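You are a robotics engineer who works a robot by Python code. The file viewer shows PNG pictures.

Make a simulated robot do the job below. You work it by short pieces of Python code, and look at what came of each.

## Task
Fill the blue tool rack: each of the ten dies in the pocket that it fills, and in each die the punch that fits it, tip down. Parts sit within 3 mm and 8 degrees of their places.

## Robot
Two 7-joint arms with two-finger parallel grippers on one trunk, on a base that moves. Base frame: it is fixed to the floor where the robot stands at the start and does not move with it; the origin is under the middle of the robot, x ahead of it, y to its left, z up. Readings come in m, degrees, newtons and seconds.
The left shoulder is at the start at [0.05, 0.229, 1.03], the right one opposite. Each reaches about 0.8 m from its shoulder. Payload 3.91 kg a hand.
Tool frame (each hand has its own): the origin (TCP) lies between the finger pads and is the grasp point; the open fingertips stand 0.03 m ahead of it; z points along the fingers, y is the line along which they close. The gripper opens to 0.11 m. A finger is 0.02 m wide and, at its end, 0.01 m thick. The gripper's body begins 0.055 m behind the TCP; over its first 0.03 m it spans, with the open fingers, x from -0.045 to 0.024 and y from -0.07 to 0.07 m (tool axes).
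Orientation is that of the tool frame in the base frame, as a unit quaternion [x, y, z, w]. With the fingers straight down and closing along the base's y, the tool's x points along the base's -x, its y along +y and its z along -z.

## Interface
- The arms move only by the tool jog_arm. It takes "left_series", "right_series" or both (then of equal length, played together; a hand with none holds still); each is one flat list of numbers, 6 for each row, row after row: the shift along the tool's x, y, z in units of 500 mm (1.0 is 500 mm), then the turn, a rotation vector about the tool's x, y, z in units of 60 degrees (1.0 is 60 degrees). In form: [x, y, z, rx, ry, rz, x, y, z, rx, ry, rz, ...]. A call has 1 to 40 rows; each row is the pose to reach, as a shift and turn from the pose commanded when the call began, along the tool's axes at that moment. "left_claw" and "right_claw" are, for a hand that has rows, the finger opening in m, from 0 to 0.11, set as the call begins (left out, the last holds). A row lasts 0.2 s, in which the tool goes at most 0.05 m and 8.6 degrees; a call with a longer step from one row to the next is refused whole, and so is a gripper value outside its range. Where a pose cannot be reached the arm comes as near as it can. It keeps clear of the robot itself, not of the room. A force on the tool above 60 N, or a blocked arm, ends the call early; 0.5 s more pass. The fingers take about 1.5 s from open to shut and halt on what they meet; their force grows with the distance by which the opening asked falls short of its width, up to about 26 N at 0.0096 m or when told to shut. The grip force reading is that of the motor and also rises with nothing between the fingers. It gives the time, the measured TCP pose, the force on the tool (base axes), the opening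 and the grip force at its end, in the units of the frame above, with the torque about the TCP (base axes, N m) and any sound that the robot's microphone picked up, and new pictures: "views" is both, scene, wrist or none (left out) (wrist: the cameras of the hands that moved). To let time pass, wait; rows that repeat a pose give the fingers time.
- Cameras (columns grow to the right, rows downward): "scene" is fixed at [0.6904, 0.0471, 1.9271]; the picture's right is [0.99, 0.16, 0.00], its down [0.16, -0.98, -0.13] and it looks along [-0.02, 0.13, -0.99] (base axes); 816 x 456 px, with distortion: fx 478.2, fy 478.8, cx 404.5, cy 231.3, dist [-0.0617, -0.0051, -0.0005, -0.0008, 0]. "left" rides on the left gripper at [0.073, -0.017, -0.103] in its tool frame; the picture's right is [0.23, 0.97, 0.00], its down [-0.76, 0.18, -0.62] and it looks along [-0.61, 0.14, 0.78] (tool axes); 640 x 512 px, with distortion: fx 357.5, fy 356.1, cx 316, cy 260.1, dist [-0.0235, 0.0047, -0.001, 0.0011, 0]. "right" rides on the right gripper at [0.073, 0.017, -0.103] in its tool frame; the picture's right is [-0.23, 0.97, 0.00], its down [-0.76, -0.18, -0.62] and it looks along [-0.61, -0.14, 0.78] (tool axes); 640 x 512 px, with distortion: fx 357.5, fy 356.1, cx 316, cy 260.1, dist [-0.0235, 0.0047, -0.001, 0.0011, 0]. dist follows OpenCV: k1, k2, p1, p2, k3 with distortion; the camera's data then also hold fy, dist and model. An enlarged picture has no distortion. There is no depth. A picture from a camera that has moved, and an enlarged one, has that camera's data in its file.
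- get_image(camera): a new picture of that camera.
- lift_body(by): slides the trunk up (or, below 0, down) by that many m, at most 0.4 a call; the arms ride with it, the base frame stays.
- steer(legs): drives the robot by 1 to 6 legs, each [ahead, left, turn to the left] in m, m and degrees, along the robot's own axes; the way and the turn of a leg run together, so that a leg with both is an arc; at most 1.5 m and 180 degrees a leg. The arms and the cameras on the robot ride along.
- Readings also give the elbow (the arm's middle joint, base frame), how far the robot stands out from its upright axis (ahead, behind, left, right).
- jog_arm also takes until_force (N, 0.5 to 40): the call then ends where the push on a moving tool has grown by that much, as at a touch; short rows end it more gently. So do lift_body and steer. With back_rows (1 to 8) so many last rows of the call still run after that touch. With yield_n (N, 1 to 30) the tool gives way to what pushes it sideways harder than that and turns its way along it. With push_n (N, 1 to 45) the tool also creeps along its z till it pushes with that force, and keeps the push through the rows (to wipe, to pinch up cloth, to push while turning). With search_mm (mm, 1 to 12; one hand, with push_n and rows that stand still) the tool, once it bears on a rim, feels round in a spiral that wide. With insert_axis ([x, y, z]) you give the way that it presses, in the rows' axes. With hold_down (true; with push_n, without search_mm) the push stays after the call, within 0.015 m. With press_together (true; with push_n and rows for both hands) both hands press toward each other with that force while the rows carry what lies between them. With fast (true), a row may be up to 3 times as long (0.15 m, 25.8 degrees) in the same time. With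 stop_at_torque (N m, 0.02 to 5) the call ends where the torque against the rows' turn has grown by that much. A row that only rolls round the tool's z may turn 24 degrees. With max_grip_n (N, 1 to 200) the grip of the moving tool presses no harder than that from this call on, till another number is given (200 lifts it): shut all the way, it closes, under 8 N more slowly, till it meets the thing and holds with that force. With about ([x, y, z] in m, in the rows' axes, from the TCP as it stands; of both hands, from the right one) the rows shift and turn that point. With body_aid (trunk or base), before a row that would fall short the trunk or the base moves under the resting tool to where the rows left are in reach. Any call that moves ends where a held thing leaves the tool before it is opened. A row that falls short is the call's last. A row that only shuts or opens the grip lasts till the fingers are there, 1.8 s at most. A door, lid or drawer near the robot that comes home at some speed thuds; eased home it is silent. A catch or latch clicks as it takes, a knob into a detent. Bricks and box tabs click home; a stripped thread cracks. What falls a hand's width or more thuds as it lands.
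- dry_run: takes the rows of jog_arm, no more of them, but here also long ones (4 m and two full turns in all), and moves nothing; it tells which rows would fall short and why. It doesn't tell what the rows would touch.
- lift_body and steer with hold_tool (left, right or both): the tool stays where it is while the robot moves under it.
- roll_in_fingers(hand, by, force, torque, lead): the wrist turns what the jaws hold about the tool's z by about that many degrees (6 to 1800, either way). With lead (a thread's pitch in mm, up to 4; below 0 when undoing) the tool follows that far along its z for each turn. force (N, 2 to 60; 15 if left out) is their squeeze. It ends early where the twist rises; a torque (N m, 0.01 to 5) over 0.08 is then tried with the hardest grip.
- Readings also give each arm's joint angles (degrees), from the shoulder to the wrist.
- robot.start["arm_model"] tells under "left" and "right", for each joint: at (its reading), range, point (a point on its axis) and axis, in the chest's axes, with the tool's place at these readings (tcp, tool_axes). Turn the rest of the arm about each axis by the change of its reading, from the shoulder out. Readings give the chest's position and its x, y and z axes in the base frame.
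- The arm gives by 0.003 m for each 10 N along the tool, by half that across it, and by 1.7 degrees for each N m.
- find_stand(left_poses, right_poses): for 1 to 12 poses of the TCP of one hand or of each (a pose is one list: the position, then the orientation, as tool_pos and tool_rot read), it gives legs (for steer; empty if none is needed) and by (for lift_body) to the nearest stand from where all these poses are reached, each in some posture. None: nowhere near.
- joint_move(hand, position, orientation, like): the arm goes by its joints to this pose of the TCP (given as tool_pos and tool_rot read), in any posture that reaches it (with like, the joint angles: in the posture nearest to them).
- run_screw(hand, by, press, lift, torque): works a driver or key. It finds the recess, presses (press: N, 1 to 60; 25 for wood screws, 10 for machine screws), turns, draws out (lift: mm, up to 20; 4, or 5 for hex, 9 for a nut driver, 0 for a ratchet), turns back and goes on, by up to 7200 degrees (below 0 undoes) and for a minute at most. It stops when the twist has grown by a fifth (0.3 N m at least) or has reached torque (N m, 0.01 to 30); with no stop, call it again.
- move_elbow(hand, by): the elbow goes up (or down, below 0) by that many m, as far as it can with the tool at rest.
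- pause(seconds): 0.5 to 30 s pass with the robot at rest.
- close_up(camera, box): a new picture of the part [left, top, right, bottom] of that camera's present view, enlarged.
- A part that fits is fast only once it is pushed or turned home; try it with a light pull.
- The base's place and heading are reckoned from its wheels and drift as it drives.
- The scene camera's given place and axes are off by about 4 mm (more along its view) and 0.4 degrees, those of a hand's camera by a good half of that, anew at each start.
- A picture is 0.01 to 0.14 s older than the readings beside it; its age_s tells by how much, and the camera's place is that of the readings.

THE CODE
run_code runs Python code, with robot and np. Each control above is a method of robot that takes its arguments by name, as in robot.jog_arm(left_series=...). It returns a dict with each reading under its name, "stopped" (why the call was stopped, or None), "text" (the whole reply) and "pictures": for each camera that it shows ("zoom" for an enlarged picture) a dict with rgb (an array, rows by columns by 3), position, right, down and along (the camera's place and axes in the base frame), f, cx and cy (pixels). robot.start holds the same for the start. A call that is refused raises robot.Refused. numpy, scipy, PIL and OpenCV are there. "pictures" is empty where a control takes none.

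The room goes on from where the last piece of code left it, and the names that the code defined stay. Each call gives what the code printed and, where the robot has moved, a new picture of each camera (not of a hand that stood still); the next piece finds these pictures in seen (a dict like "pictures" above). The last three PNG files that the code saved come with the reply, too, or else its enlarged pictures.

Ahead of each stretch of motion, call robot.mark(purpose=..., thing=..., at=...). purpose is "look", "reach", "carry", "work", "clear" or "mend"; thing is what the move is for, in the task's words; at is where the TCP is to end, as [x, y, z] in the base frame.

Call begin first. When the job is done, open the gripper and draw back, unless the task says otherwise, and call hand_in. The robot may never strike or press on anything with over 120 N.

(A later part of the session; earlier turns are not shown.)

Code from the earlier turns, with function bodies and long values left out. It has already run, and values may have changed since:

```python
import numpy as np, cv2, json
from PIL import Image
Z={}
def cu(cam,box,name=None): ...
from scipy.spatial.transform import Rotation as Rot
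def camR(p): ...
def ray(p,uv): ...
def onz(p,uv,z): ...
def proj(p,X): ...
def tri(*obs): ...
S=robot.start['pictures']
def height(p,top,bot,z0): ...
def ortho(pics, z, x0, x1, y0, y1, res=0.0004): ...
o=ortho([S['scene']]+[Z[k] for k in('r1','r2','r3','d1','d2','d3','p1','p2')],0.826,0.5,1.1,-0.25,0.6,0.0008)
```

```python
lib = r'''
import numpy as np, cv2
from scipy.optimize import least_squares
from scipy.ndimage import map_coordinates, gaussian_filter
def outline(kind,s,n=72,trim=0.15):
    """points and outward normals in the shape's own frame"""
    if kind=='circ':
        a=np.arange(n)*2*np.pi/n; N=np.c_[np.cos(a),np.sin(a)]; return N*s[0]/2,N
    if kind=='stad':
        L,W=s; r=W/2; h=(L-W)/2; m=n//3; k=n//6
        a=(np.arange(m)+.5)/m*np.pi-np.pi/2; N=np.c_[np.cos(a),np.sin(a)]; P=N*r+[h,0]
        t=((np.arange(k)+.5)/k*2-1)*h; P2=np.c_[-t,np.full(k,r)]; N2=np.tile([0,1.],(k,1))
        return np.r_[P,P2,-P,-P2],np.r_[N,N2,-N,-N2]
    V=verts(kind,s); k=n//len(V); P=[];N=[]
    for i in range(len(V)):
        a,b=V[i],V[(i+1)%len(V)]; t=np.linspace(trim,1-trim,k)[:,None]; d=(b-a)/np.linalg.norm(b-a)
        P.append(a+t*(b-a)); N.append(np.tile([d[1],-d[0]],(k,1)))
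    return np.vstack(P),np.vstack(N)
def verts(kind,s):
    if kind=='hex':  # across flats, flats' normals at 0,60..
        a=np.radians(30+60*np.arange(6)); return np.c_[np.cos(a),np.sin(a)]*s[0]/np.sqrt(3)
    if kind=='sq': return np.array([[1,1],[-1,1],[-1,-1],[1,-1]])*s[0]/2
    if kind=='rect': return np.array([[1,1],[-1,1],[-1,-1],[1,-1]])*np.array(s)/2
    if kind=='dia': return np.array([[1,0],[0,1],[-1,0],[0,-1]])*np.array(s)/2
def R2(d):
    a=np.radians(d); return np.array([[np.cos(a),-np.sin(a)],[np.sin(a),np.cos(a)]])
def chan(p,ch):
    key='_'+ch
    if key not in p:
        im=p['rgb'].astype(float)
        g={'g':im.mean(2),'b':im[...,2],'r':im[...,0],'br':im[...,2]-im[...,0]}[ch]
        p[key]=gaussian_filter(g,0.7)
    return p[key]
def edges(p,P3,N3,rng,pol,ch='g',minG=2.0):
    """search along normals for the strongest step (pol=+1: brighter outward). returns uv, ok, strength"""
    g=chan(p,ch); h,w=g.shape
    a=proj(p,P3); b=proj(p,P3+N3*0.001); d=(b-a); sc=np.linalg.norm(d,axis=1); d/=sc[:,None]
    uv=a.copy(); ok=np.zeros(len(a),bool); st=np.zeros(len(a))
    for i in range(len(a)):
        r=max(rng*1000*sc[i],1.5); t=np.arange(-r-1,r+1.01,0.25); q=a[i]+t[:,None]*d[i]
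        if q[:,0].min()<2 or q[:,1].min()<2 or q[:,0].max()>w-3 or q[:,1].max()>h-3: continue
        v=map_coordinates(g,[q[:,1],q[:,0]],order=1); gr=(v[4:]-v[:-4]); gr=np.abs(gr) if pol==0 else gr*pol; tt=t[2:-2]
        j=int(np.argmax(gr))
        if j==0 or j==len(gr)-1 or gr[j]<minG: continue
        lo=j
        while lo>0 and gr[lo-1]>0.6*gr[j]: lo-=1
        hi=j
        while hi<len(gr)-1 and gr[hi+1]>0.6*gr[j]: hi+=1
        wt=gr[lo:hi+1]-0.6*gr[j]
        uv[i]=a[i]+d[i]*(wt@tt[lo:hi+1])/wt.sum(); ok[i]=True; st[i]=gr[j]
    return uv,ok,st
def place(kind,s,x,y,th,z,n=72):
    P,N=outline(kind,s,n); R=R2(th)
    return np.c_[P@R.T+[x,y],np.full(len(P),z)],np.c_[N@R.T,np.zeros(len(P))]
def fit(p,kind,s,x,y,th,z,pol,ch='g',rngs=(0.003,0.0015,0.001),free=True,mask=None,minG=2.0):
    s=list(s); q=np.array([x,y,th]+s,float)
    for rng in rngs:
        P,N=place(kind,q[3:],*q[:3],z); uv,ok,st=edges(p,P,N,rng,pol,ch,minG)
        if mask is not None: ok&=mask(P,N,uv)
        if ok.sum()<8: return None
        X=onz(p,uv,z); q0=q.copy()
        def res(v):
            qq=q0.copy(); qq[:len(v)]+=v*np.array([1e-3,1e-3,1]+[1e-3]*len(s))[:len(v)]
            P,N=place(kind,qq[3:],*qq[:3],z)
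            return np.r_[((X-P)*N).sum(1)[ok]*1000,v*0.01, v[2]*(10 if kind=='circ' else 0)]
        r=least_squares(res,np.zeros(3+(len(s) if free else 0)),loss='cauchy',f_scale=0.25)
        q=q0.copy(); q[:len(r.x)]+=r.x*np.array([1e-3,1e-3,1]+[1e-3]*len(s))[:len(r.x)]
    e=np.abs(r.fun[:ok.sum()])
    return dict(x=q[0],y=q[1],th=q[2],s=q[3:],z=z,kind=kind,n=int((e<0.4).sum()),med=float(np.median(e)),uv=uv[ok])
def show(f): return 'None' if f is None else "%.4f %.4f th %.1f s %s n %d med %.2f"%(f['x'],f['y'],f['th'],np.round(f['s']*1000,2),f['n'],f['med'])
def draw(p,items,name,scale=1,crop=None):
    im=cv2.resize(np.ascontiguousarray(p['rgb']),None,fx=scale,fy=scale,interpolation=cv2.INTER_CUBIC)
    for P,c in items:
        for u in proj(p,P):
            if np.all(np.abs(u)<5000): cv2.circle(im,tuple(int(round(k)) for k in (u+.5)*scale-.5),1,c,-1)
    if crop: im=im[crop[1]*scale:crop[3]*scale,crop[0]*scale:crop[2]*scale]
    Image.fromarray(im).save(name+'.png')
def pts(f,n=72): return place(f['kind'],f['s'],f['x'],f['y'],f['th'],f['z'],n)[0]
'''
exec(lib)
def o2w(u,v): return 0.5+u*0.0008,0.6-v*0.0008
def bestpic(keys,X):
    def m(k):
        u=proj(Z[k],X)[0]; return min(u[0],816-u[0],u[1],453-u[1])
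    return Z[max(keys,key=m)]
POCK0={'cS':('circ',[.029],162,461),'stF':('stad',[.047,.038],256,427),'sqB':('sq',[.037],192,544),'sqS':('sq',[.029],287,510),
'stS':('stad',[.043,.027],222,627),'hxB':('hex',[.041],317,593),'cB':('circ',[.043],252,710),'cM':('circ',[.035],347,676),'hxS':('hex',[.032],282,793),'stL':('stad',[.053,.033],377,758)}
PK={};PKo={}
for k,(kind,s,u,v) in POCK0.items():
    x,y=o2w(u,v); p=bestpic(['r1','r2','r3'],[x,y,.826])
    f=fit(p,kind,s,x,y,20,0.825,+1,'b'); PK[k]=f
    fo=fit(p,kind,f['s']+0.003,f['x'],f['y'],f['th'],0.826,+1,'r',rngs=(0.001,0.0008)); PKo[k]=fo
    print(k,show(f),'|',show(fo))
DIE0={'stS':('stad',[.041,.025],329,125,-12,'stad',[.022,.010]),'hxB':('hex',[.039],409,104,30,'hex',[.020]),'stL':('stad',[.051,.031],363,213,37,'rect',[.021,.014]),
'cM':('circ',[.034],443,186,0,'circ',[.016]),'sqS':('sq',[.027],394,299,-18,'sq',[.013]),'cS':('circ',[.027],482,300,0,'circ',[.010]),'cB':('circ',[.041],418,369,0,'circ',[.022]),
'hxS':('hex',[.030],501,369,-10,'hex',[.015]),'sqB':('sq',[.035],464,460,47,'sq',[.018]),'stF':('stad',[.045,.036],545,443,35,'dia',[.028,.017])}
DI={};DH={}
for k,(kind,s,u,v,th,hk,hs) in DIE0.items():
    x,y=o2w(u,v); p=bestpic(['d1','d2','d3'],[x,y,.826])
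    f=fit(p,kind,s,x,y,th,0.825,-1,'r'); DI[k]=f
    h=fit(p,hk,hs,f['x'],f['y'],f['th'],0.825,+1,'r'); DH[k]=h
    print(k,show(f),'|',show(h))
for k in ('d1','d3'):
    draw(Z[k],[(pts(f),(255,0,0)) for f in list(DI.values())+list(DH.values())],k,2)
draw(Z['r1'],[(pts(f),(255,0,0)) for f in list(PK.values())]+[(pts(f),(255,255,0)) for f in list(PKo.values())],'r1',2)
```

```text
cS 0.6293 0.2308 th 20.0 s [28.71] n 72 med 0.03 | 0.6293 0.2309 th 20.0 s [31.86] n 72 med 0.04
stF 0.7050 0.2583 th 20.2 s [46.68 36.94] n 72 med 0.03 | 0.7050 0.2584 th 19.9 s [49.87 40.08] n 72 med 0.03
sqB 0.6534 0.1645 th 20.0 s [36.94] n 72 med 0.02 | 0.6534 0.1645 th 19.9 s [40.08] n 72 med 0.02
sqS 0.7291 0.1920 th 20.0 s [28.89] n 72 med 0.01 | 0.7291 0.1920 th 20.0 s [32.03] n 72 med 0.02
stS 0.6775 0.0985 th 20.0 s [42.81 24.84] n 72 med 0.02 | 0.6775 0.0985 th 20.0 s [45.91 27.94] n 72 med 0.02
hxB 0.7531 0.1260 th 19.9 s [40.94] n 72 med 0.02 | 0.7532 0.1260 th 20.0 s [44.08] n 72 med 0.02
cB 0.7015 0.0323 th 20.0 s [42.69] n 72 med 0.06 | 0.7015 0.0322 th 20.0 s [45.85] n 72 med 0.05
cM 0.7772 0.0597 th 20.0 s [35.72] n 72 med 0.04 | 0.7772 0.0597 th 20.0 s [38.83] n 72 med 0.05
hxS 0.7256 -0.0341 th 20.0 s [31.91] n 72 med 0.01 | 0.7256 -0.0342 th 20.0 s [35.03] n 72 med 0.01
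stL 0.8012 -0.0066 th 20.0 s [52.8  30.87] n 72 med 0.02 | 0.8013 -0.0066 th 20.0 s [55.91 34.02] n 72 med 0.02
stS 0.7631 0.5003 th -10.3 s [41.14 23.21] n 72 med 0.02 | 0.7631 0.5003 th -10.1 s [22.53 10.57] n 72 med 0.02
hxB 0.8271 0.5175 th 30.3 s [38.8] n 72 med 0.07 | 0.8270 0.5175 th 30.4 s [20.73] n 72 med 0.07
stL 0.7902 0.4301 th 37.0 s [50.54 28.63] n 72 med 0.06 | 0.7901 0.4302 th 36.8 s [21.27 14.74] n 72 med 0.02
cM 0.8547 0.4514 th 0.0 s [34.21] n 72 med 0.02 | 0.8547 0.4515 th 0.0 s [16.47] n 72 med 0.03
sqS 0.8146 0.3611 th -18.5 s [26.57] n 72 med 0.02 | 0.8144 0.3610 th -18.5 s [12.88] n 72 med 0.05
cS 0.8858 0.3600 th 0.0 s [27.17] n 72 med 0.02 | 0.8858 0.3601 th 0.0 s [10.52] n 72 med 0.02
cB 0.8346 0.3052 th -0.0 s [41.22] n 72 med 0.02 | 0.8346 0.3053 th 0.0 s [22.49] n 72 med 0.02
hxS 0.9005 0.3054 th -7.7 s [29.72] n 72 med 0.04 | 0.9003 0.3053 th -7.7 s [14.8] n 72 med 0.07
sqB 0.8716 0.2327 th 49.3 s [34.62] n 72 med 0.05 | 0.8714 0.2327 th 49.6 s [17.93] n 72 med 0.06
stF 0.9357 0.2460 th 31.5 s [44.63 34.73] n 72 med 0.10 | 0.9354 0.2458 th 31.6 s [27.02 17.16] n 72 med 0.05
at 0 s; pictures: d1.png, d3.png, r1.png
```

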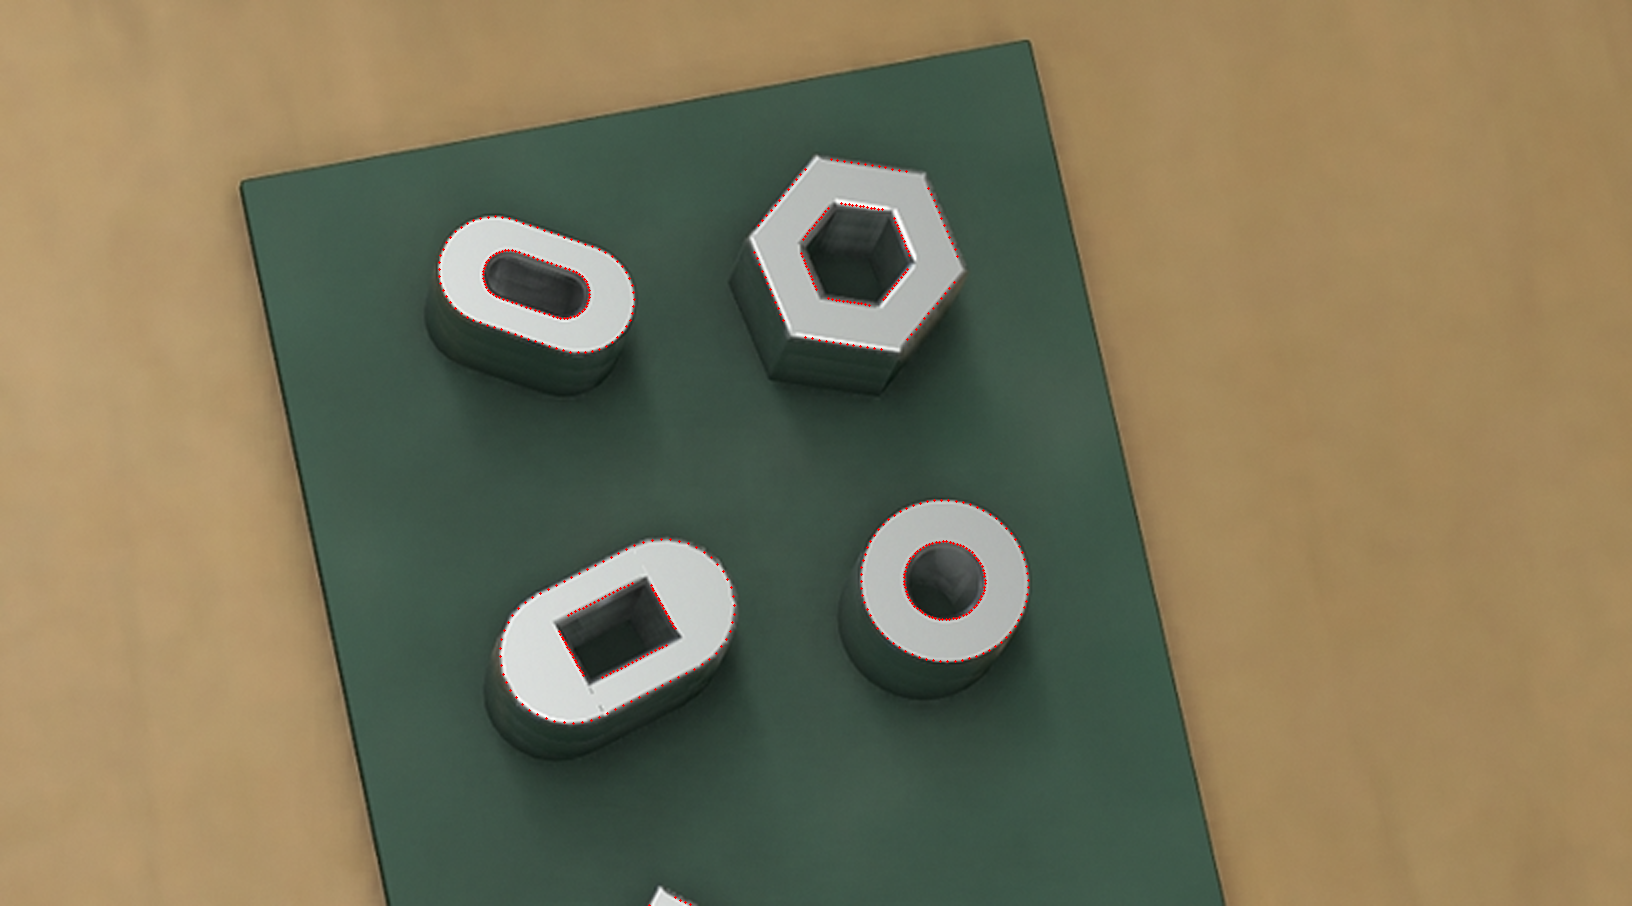

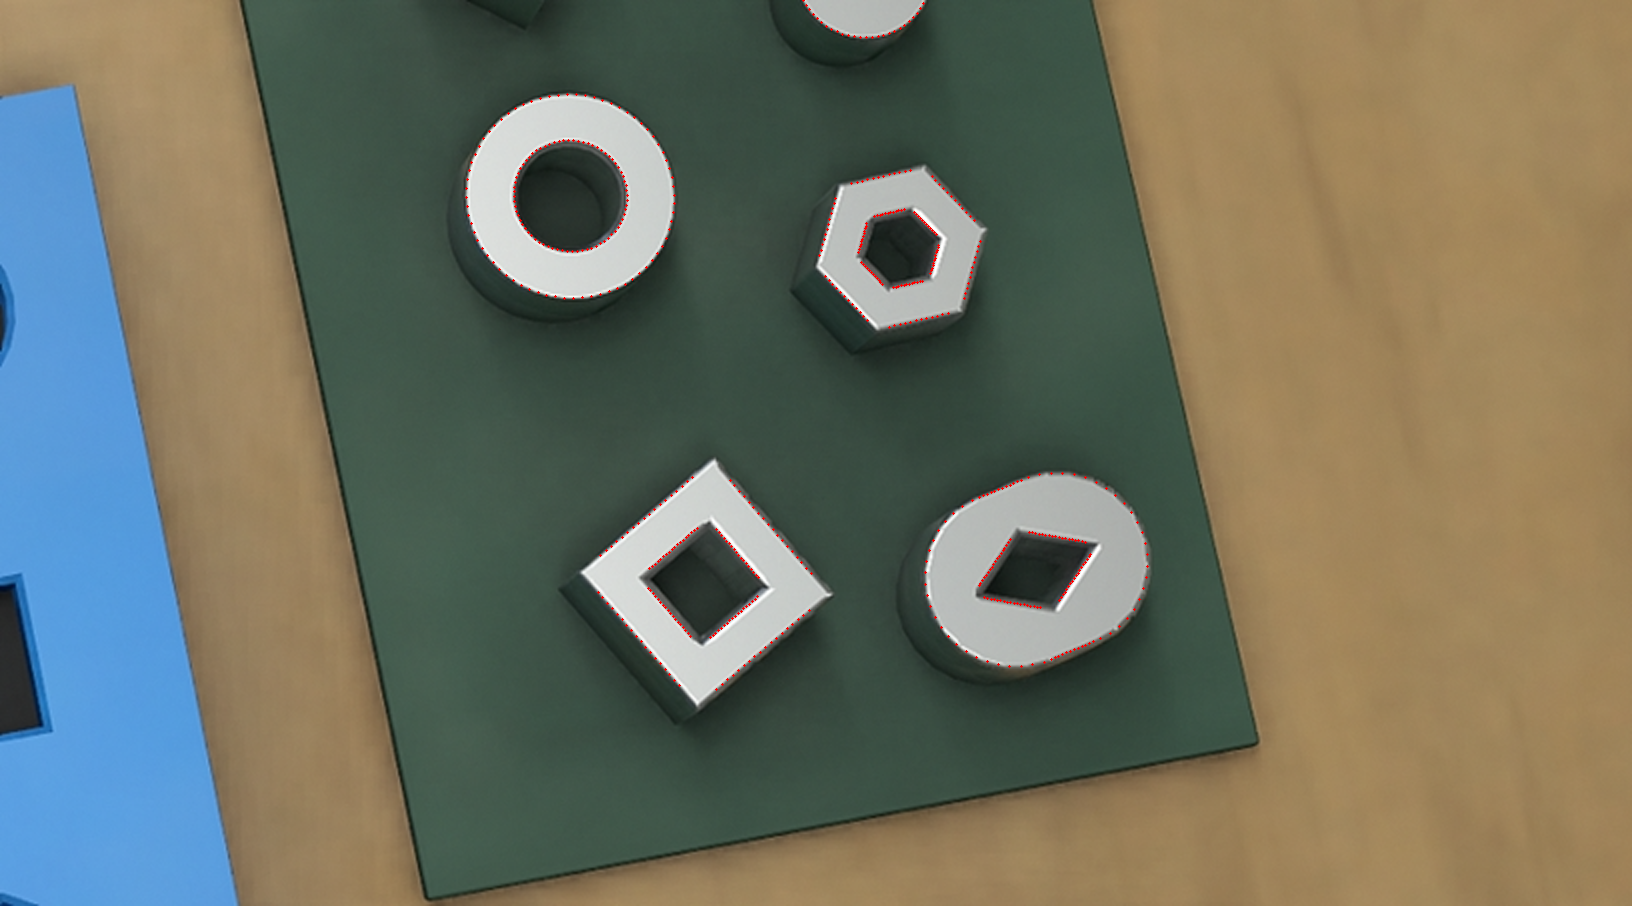

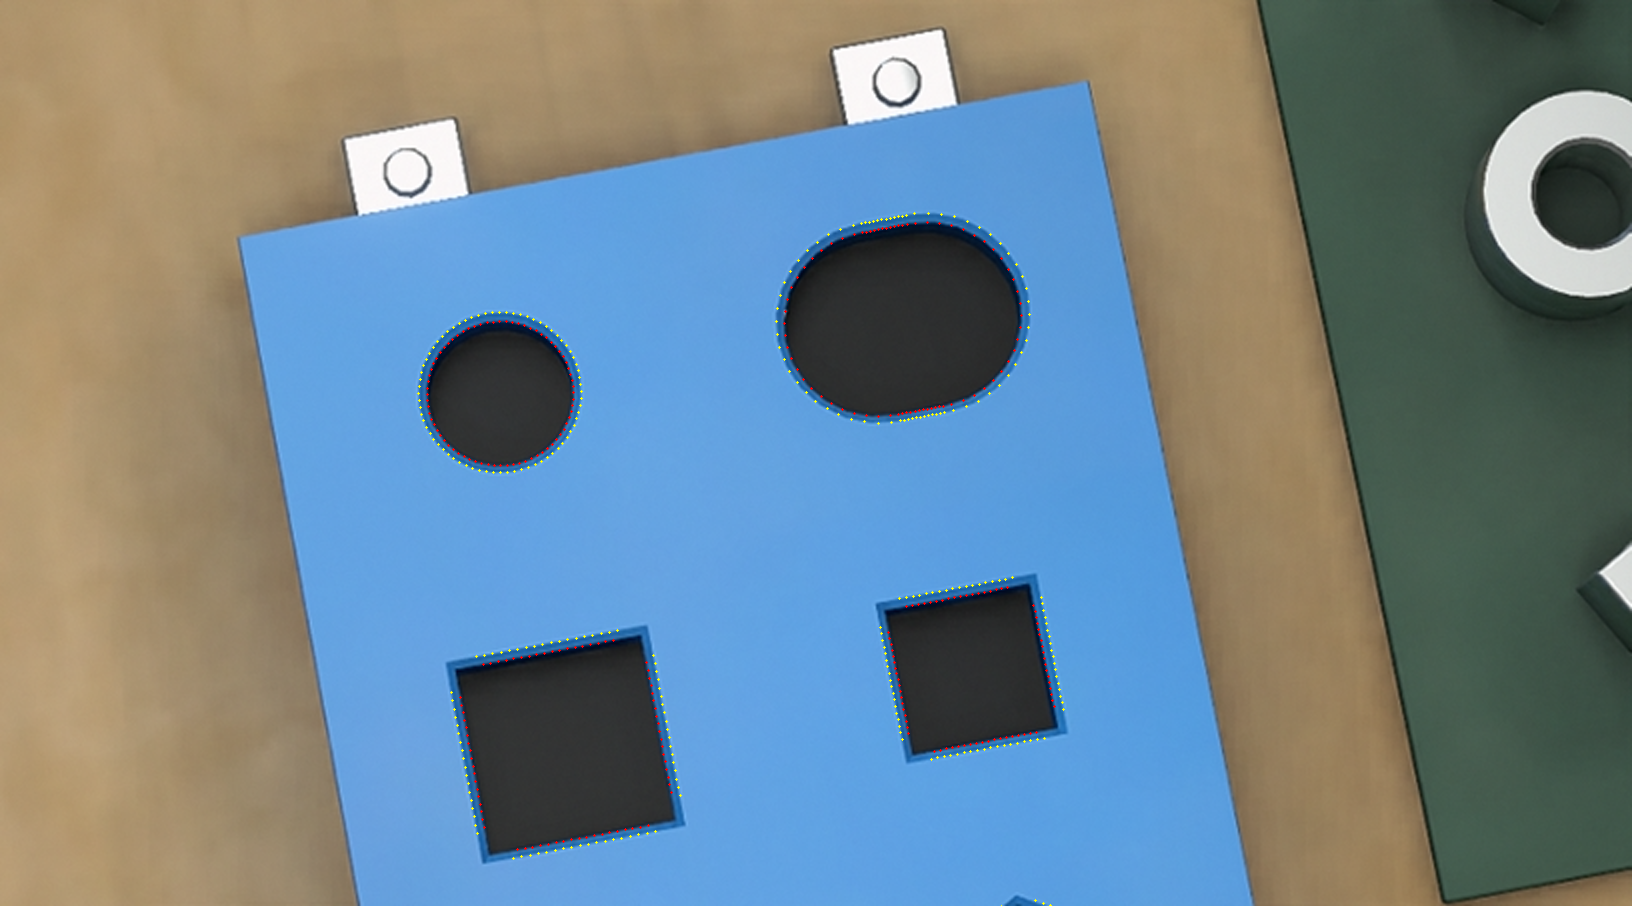

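```python
ZP=0.872
PU0={'hxS':('p1',(313,139),'hex',[.012],0),'stL':('p1',(469,109),'rect',[.018,.012],55),'hxB':('p1',(346,292),'hex',[.018],35),'stS':('p1',(503,262),'stad',[.020,.008],7),
'stF':('p1',(537,418),'dia',[.022,.014],7),'cS':('p2',(318,66),'circ',[.008],0),'cB':('p2',(351,220),'circ',[.020],0),'cM':('p2',(507,190),'circ',[.014],0),'sqS':('p2',(385,378),'sq',[.010],55),'sqB':('p2',(541,347),'sq',[.015],33)}
PU={};PH={}
for k,(pk,uv,kind,s,th) in PU0.items():
    p=Z[pk];x,y,_=onz(p,uv,ZP)[0]
    c=[fit(p,kind,s,x,y,th+d,ZP,+1,'g',rngs=(0.002,0.001,0.001)) for d in (0,-15,15,30)]
    f=max([a for a in c if a],key=lambda a:a['n']-a['med']);PU[k]=f
    h=fit(p,'circ',[.023],f['x'],f['y'],0,ZP,-1,'g',rngs=(0.0015,0.001));PH[k]=h
    print(k,show(f),'|',show(h))
for k in ('p1','p2'):
    draw(Z[k],[(pts(f),(255,0,0)) for f in list(PU.values())+list(PH.values())],k,2)
z=cu('scene',[0,120,360,360],'rob')
RC=np.mean([[f['x'],f['y']] for f in PKo.values()],0);print('rack centre',RC)
e=onz(S['scene'],[(311,47),(345,250),(379,455)],0.80);print(e,(e[:,:2]-RC)@R2(20))
for nm,D in(('pocket',PK),('die',DI),('punch',PU)):
    print(nm,{k:tuple(np.round(([f['x'],f['y']]-RC)@R2(20),4).tolist()) for k,f in D.items()})
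```

```text
hxS 0.9129 0.0943 th -27.9 s [11.08] n 72 med 0.01 | 0.9126 0.0943 th 0.0 s [23.18] n 72 med 0.04
stL 0.9693 0.1148 th 57.0 s [18.08 11.08] n 72 med 0.01 | 0.9689 0.1148 th 0.0 s [23.28] n 72 med 0.04
hxB 0.9328 0.0398 th 31.1 s [17.09] n 72 med 0.01 | 0.9324 0.0399 th 0.0 s [23.19] n 72 med 0.04
stS 0.9891 0.0603 th 5.9 s [18.98  7.09] n 72 med 0.02 | 0.9887 0.0603 th 0.0 s [23.29] n 72 med 0.04
stF 1.0089 0.0058 th 5.0 s [20.28 12.93] n 72 med 0.01 | 1.0085 0.0058 th 0.0 s [23.27] n 62 med 0.06
cS 0.9525 -0.0147 th 15.0 s [7.04] n 72 med 0.01 | 0.9521 -0.0146 th 0.0 s [23.2] n 72 med 0.05
cB 0.9723 -0.0693 th -15.0 s [19.04] n 72 med 0.02 | 0.9720 -0.0691 th 0.0 s [23.25] n 72 med 0.05
cM 1.0286 -0.0488 th 30.0 s [13.05] n 72 med 0.02 | 1.0283 -0.0487 th 0.0 s [23.42] n 72 med 0.07
sqS 0.9921 -0.1238 th 58.0 s [9.09] n 72 med 0.01 | 0.9917 -0.1236 th 0.0 s [23.22] n 72 med 0.07
sqB 1.0484 -0.1033 th 33.0 s [14.09] n 72 med 0.01 | 1.0480 -0.1032 th 0.0 s [23.35] n 72 med 0.09
rack centre [0.7153 0.1121]
[[ 0.3569  0.6168  0.8   ]
 [ 0.535   0.1248  0.8   ]
 [ 0.6929 -0.323   0.8   ]] [[-0.1642  0.5968]
 [-0.1651  0.0736]
 [-0.1699 -0.4012]]
pocket {'cS': (-0.0402, 0.1409), 'stF': (0.0403, 0.1409), 'sqB': (-0.0403, 0.0703), 'sqS': (0.0402, 0.0703), 'stS': (-0.0402, 0.0001), 'hxB': (0.0403, 0.0001), 'cB': (-0.0403, -0.0704), 'cM': (0.0402, -0.0704), 'hxS': (-0.0404, -0.141), 'stL': (0.0401, -0.141)}
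die {'stS': (0.1777, 0.3484), 'hxB': (0.2437, 0.3426), 'stL': (0.1791, 0.2731), 'cM': (0.247, 0.2711), 'sqS': (0.1785, 0.2), 'cS': (0.245, 0.1746), 'cB': (0.1781, 0.1406), 'hxS': (0.2402, 0.1182), 'sqB': (0.1881, 0.0598), 'stF': (0.2529, 0.0504)}
punch {'hxS': (0.1796, -0.0844), 'stL': (0.2396, -0.0844), 'hxB': (0.1796, -0.1424), 'stS': (0.2396, -0.1424), 'stF': (0.2395, -0.2004), 'cS': (0.1795, -0.2004), 'cB': (0.1794, -0.2584), 'cM': (0.2394, -0.2584), 'sqS': (0.1794, -0.3164), 'sqB': (0.2394, -0.3164)}
at 0 s; pictures: p1.png, p2.png, rob.png
```

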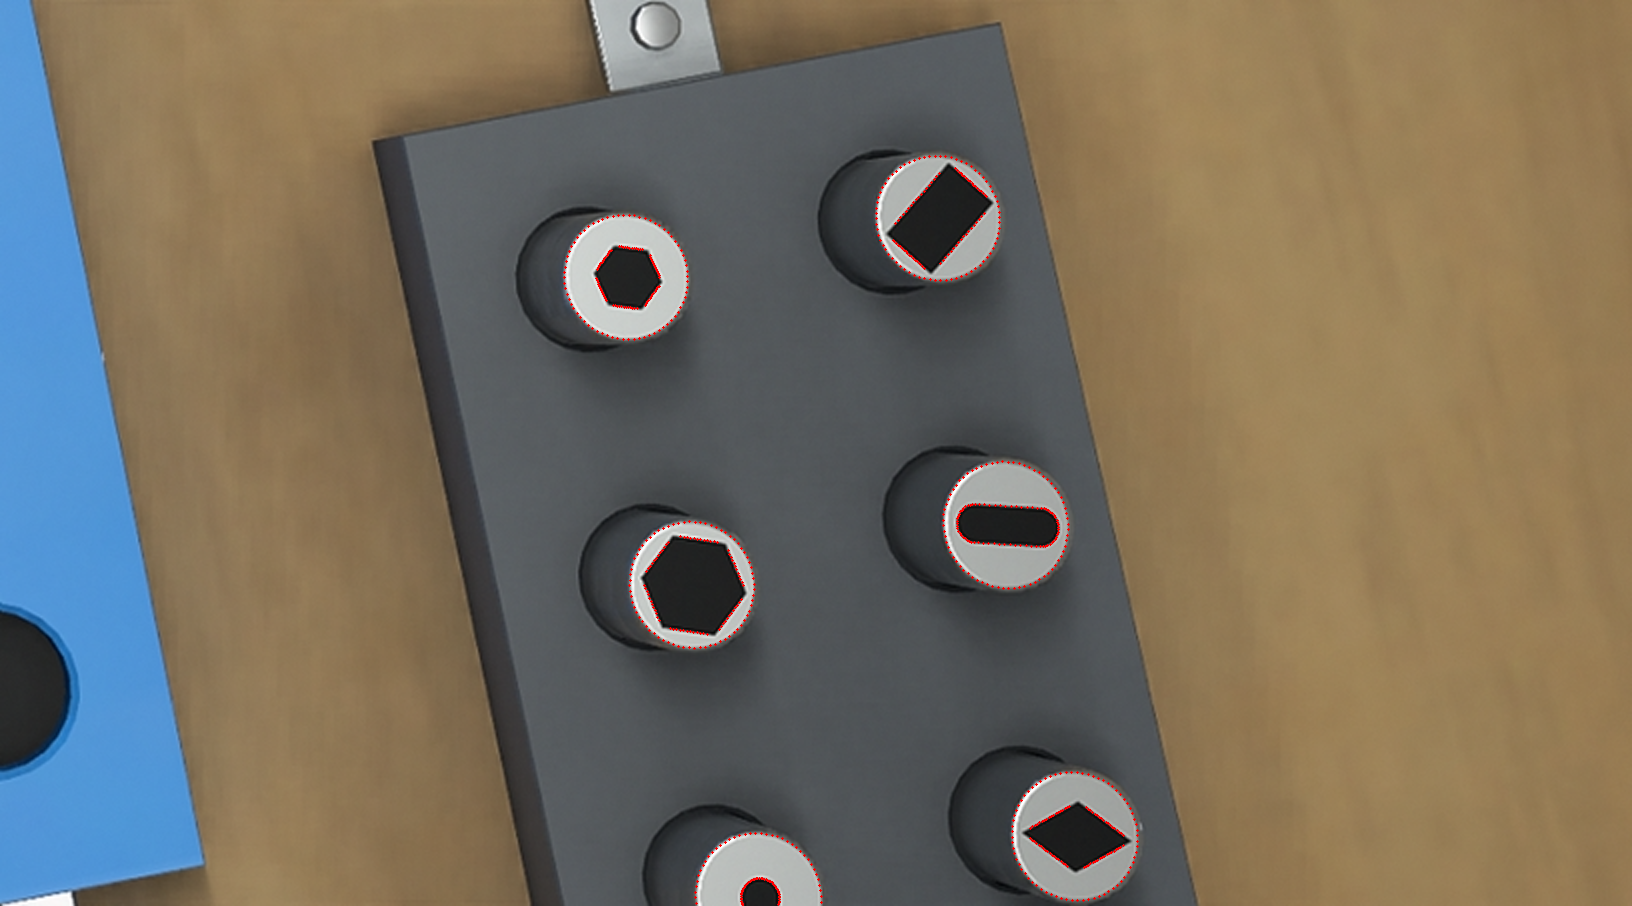

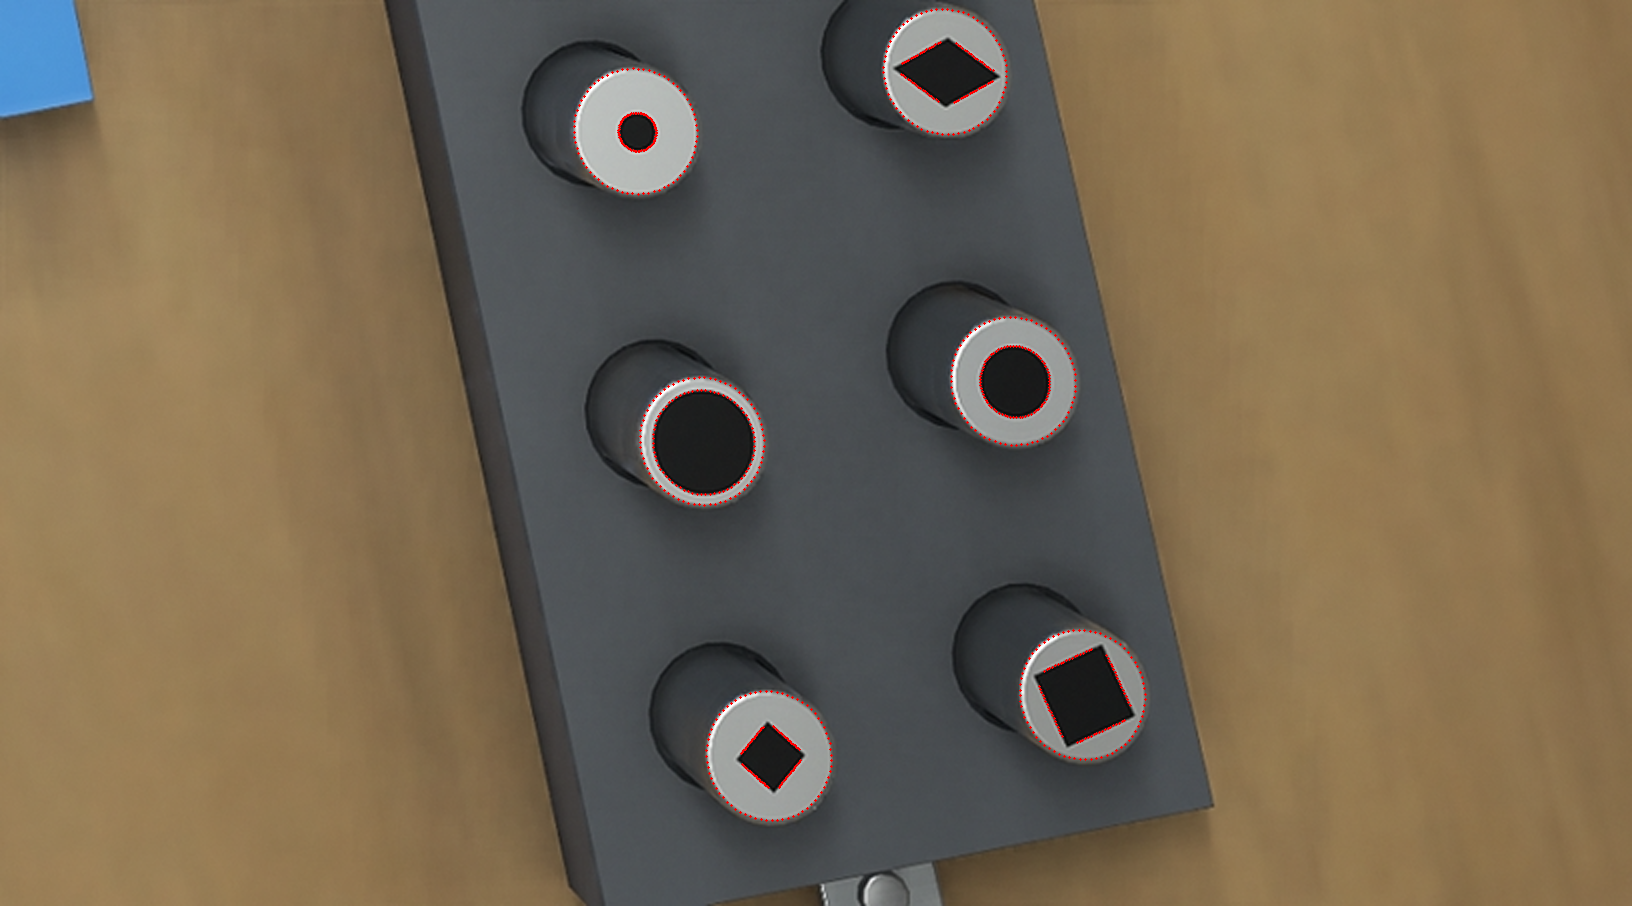

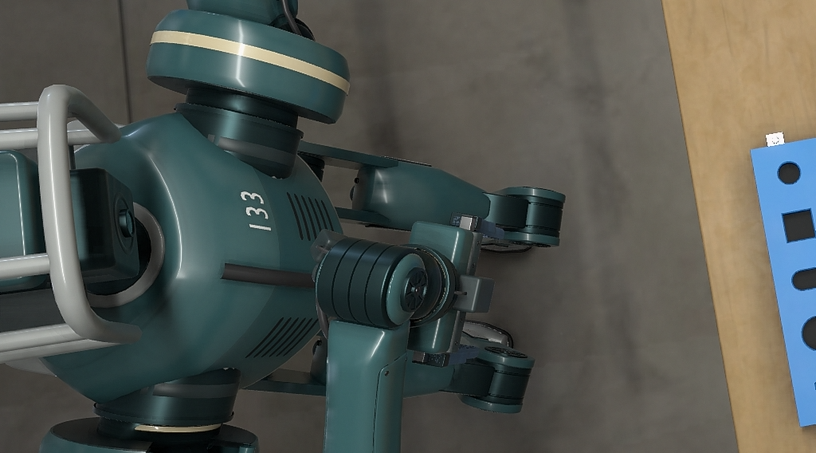

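```python
AM=robot.start['arm_model']
def fk(h,q):
    m=AM[h];R=np.eye(3);t=np.zeros(3);J=[]
    for i in range(7):
        a=np.array(m['axis'][i]);a/=np.linalg.norm(a);p=np.array(m['point'][i]);J.append(R@p+t)
        Ri=Rot.from_rotvec(a*np.radians(q[i]-m['at'][i])).as_matrix()
        t=R@(p-Ri@p)+t;R=R@Ri
    return R@np.array(m['tcp'])+t,R@np.array(m['tool_axes']).T,J
def Rdown(psi): return Rot.from_euler('z',psi,degrees=True).as_matrix()@np.diag([-1.,1,-1])
def ik(h,P,R,q0):
    rg=np.array(AM[h]['range']);mid=rg.mean(1);half=(rg[:,1]-rg[:,0])/2
    def res(q):
        p,r,_=fk(h,q)
        return np.r_[(p-P)*1000,Rot.from_matrix(r@R.T).as_rotvec()*200,0.3*((q-mid)/half)**4]
    r=least_squares(res,np.clip(q0,rg[:,0]+.1,rg[:,1]-.1),bounds=(rg[:,0],rg[:,1]))
    return r.x,np.linalg.norm(r.fun[:6]),np.min(np.minimum(r.x-rg[:,0],rg[:,1]-r.x))
def tf(f): return ([f['x'],f['y']]-RC)@R2(20)
for bu in(-0.33,-0.35):
  for dz in (0,0.06):
    bv=-0.02;print('base u',bu,'trunk',dz)
    for h,src,zz in(('left',DI,0.845),('right',PU,0.885)):
        out=[]
        for k in src:
            for f,zs in((src[k],zz),(PK[k],zz+0.012)):
                for up in(0,0.06):
                    u,v=tf(f);q,e,m=ik(h,np.array([u-bu,v-bv,zs+up-1.03-dz]),Rdown(0),np.array(AM[h]['at']))
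                    out.append((m,e,k,up,np.round(q)))
        out.sort(key=lambda a:a[0]);print(' ',h,'maxerr %.2f'%max(o[1] for o in out),[(round(o[0]),o[2],o[3],o[4]) for o in out[:2]])
def pose7(x,y,z,psi): return [x,y,z]+Rot.from_matrix(Rdown(psi)).as_quat().tolist()
Lp=[pose7(DI[k]['x'],DI[k]['y'],0.845,20) for k in('stS','hxB','stF','sqB')]+[pose7(PK[k]['x'],PK[k]['y'],0.86,20) for k in('cS','stF','hxS','stL')]
Rp=[pose7(PU[k]['x'],PU[k]['y'],0.89,20) for k in('hxS','stL','sqS','sqB')]+[pose7(PK[k]['x'],PK[k]['y'],0.90,20) for k in('cS','stF','hxS','stL')]
print(robot.find_stand(left_poses=Lp,right_poses=Rp)['text'])
```

```text
base u -0.33 trunk 0
  left maxerr 164.24 [(0, 'stS', 0, array([-66., 147.,  73., 133., 102., -64.,  96.])), (0, 'stL', 0.06, array([-66., 147.,  79., 122., 106., -54.,  86.]))]
  right maxerr 0.00 [(9, 'hxS', 0, array([ 114.,   41., -101.,  135.,  -73.,   81.,  -89.])), (9, 'cS', 0, array([109., -14., -95.,  90., -71.,  81., -79.]))]
base u -0.33 trunk 0.06
  left maxerr 179.63 [(0, 'stS', 0, array([-66., 147.,  61., 135.,  93., -53.,  96.])), (0, 'stS', 0.06, array([-66., 147.,  73., 133., 102., -64.,  96.]))]
  right maxerr 0.00 [(7, 'hxS', 0, array([ 102.,   41., -103.,  137.,  -87.,   80.,  -86.])), (9, 'cS', 0, array([ 98., -14., -96.,  91., -83.,  82., -76.]))]
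base u -0.35 trunk 0
  left maxerr 166.73 [(0, 'hxB', 0, array([-66., 147.,  36.,  58., 130., -70.,   8.])), (0, 'hxB', 0.06, array([-66., 147.,  78., 116., 108., -73.,  80.]))]
  right maxerr 0.00 [(8, 'stF', 0.06, array([ 114.,  -15.,  -96.,   67.,  -64.,   88., -100.])), (9, 'stF', 0, array([105., -14., -96.,  71., -73.,  85., -97.]))]
base u -0.35 trunk 0.06
  left maxerr 182.10 [(0, 'stS', 0, array([-66., 147.,  60., 132.,  94., -53.,  93.])), (0, 'hxB', 0, array([-66., 147.,  27.,  66., 134., -56.,   9.]))]
  right maxerr 0.00 [(9, 'stF', 0.06, array([105., -14., -96.,  71., -73.,  85., -97.])), (9, 'stF', 0, array([ 95., -14., -97.,  72., -83.,  84., -95.]))]
legs: None
by: None
at 0 s; pictures: scene
```

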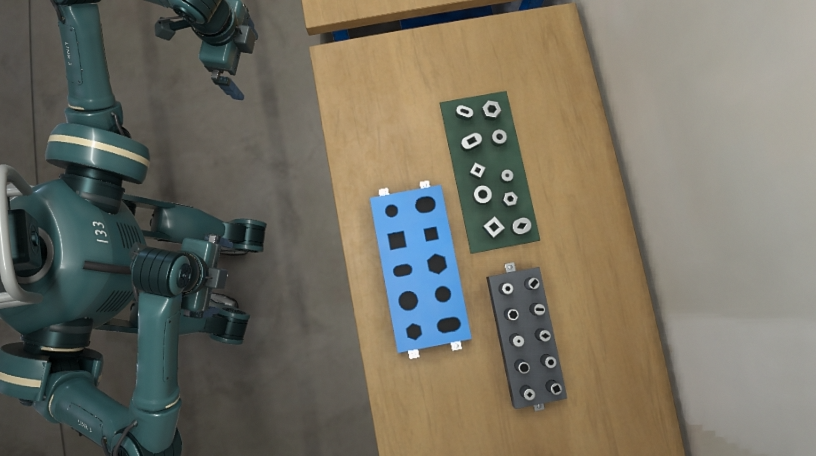

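```python
import io,contextlib
for nm,kw in (('L',dict(left_poses=Lp)),('R',dict(right_poses=Rp)),('L1',dict(left_poses=[Lp[2]])),('L2',dict(left_poses=[Lp[1]])),('R1',dict(right_poses=[Rp[1]])),('LR',dict(left_poses=Lp[:4],right_poses=Rp[:4]))):
    r=robot.find_stand(**kw);print(nm,r.get('legs'),r.get('by'))
rng=np.random.default_rng(0)
for h,P in(('left',[0.55,0.1,-0.17]),('left',[0.5,0.35,-0.1]),('left',[0.3,-0.1,-0.17]),('right',[0.55,-0.1,-0.14])):
    rg=np.array(AM[h]['range']);sol=[]
    for i in range(25):
        q,e,m=ik(h,np.array(P),Rdown(0),rng.uniform(rg[:,0],rg[:,1]))
        if e<0.5 and not any(np.abs(q-s).max()<25 for s in sol): sol.append(q);print(h,P,np.round(q),round(m),np.round(fk(h,q)[2][3],3))
```

```text
L [[0.3, 0.075, 0.0], [0.0, 0.0, -15.0]] 0.0
R [[0.375, 0.0, 0.0], [0.0, 0.0, 30.0]] 0.0
L1 [[0.375, -0.075, 0.0], [0.0, 0.0, -15.0]] 0.0
L2 [[0.3, 0.225, 0.0]] 0.0
R1 [[0.375, 0.075, 0.0], [0.0, 0.0, 30.0]] 0.0
LR [[0.45, -0.075, 0.0], [0.0, 0.0, 15.0]] 0.0
left [0.55, 0.1, -0.17] [  99.   20. -102.   72.  -79.   85. -130.] 30 [0.344 0.318 0.044]
left [0.55, 0.1, -0.17] [  98.   20. -100.   72.  100.  -86.   51.] 29 [0.345 0.319 0.04 ]
left [0.5, 0.35, -0.1] [128. -18. 131.  86.  49.  71. 133.] 5 [0.293 0.149 0.176]
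left [0.5, 0.35, -0.1] [  83.  -23.   62.   86.  -80. -114.  -59.] 0 [ 0.341  0.124 -0.029]
left [0.5, 0.35, -0.1] [ 112.   56. -106.   86.  102.  -94.   28.] 21 [0.228 0.475 0.066]
left [0.5, 0.35, -0.1] [ 82. -23.  62.  86. 100. 114. 121.] 0 [ 0.341  0.124 -0.029]
left [0.5, 0.35, -0.1] [ 111.   56. -105.   86.  -79.   94. -152.] 20 [0.228 0.475 0.064]
left [0.3, -0.1, -0.17] [105.  -3. -98. 102. -77.  78. -77.] 20 [0.349 0.191 0.077]
left [0.3, -0.1, -0.17] [103.  -3. -97. 102. 102. -80. 104.] 20 [0.351 0.192 0.069]
right [0.55, -0.1, -0.14] [ 103.   20. -103.   71.  -76.   87. -130.] 28 [ 0.341 -0.316  0.063]
right [0.55, -0.1, -0.14] [ 102.   20. -101.   71.  103.  -87.   50.] 28 [ 0.342 -0.317  0.06 ]
at 0 s; pictures: scene
```

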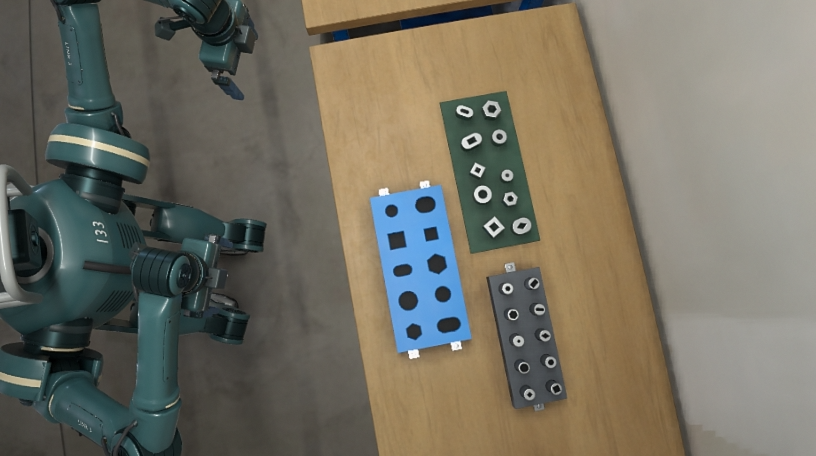

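```python
d=RC+R2(20)@[-0.33,-0.005]
th=np.radians(20);s_,c_=np.sin(th)/th,(1-np.cos(th))/th
al=np.linalg.solve([[s_,-c_],[c_,s_]],d-[-0.002,0]);print(d,al)
at=(d+R2(20)@np.array(robot.start['left_tool_pos'][:2])).tolist()+[1.129]
robot.mark(purpose='reach',thing='dies on the mat',at=at)
r=robot.steer(legs=[[float(al[0]),float(al[1]),20.0]])
print(r['text']);last=r
VL=robot.get_image(camera='left')['pictures']['left'];VR=robot.get_image(camera='right')['pictures']['right']
```

```text
[ 0.4069 -0.0054] [ 0.4038 -0.0767]
t: 2.6
left_tool_pos: [0.5784, 0.4899, 1.129]
left_tool_rot: [-0.175, 0.985, 0.0, 0.0]
left_force: [0.3, -0.2, 0.0]
left_torque: [0.02, -0.02, 0.0]
left_width: 0.11
left_gripper_force: 0.1
left_joint angles: [4.6, 127.6, 18.5, 95.1, 131.3, -105.7, 16.0]
left_elbow: [0.2963, 0.456, 1.225]
right_tool_pos: [0.7286, 0.1331, 1.0776]
right_tool_rot: [-0.173, 0.985, 0.001, 0.001]
right_force: [-0.4, -0.4, -0.2]
right_torque: [-0.01, -0.02, 0.02]
right_width: 0.1101
right_gripper_force: 0.0
right_joint angles: [113.7, 9.1, -72.2, 90.3, -64.9, 109.7, -90.6]
right_elbow: [0.8074, -0.1342, 1.1618]
trunk travel left (down, up): [-0.25, 0.253]
robot x, y, heading: [0.4047, -0.0036, 20.1]
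stands out: [0.405, 0.295, 0.54, 0.32]
chest position: [0.4061, -0.0058, 1.0306]
chest axes: [[0.9395, 0.3425, 0.0005], [-0.3425, 0.9395, -0.0001], [-0.0005, -0.0001, 1.0]]
at 3 s; pictures: scene, right, left
```

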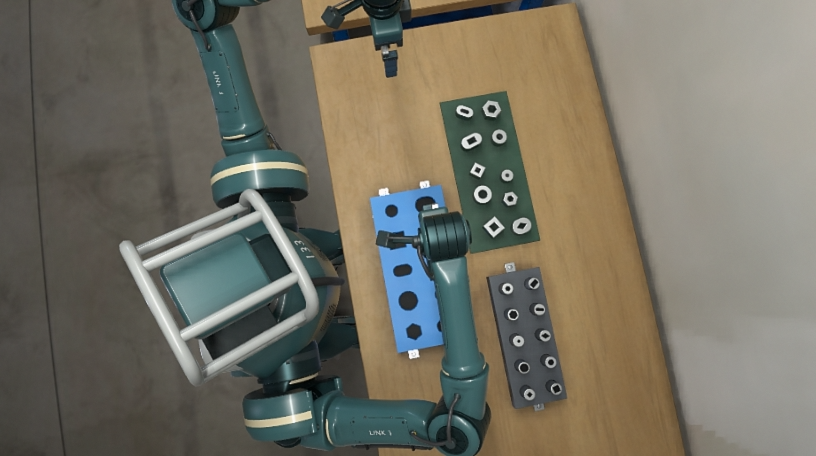

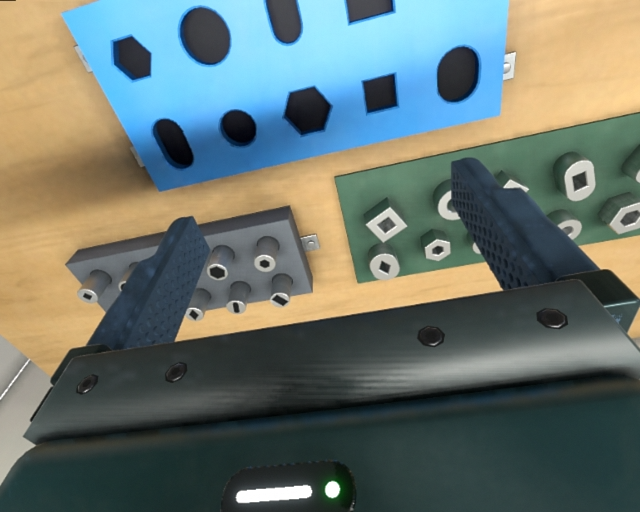

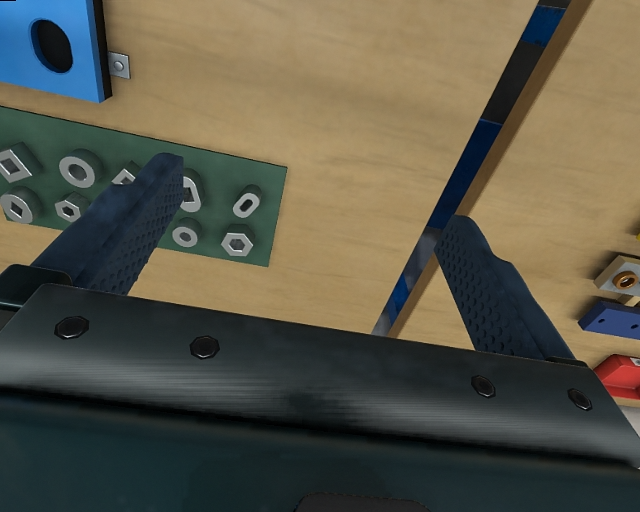

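```python
T={}
T['R_a']=cu('right',[90,0,350,208],'Ra');T['R_b']=cu('right',[280,0,540,208]);T['R_c']=cu('right',[70,170,330,378],'Rc');T['R_d']=cu('right',[350,120,610,328])
T['L_a']=cu('left',[0,0,160,128]);T['L_b']=cu('left',[0,125,150,245]);T['L_c']=cu('left',[150,150,300,270],'Lc')
print({k:v for k,v in T['L_c'].items() if k!='rgb'});print({k:v for k,v in VL.items() if k!='rgb'})
```

```text
{'position': array([0.5157, 0.4479, 1.2336]), 'right': array([-0.548 ,  0.8365, -0.0016]), 'down': array([0.6535, 0.4294, 0.6234]), 'along': array([ 0.5221,  0.3405, -0.7819]), 'f': 1508.8, 'cx': 706.8, 'cy': 469.3, 'age_s': 0.108}
{'position': array([0.5157, 0.4479, 1.2336]), 'right': array([-0.548 ,  0.8365, -0.0016]), 'down': array([0.6535, 0.4294, 0.6234]), 'along': array([ 0.5221,  0.3405, -0.7819]), 'f': 357.5, 'cx': 316.0, 'cy': 260.1, 'fy': 356.1, 'dist': array([-0.0235,  0.0047, -0.001 ,  0.0011,  0.    ]), 'model': 'radial', 'age_s': 0.108}
at 3 s; pictures: Ra.png, Rc.png, Lc.png
```

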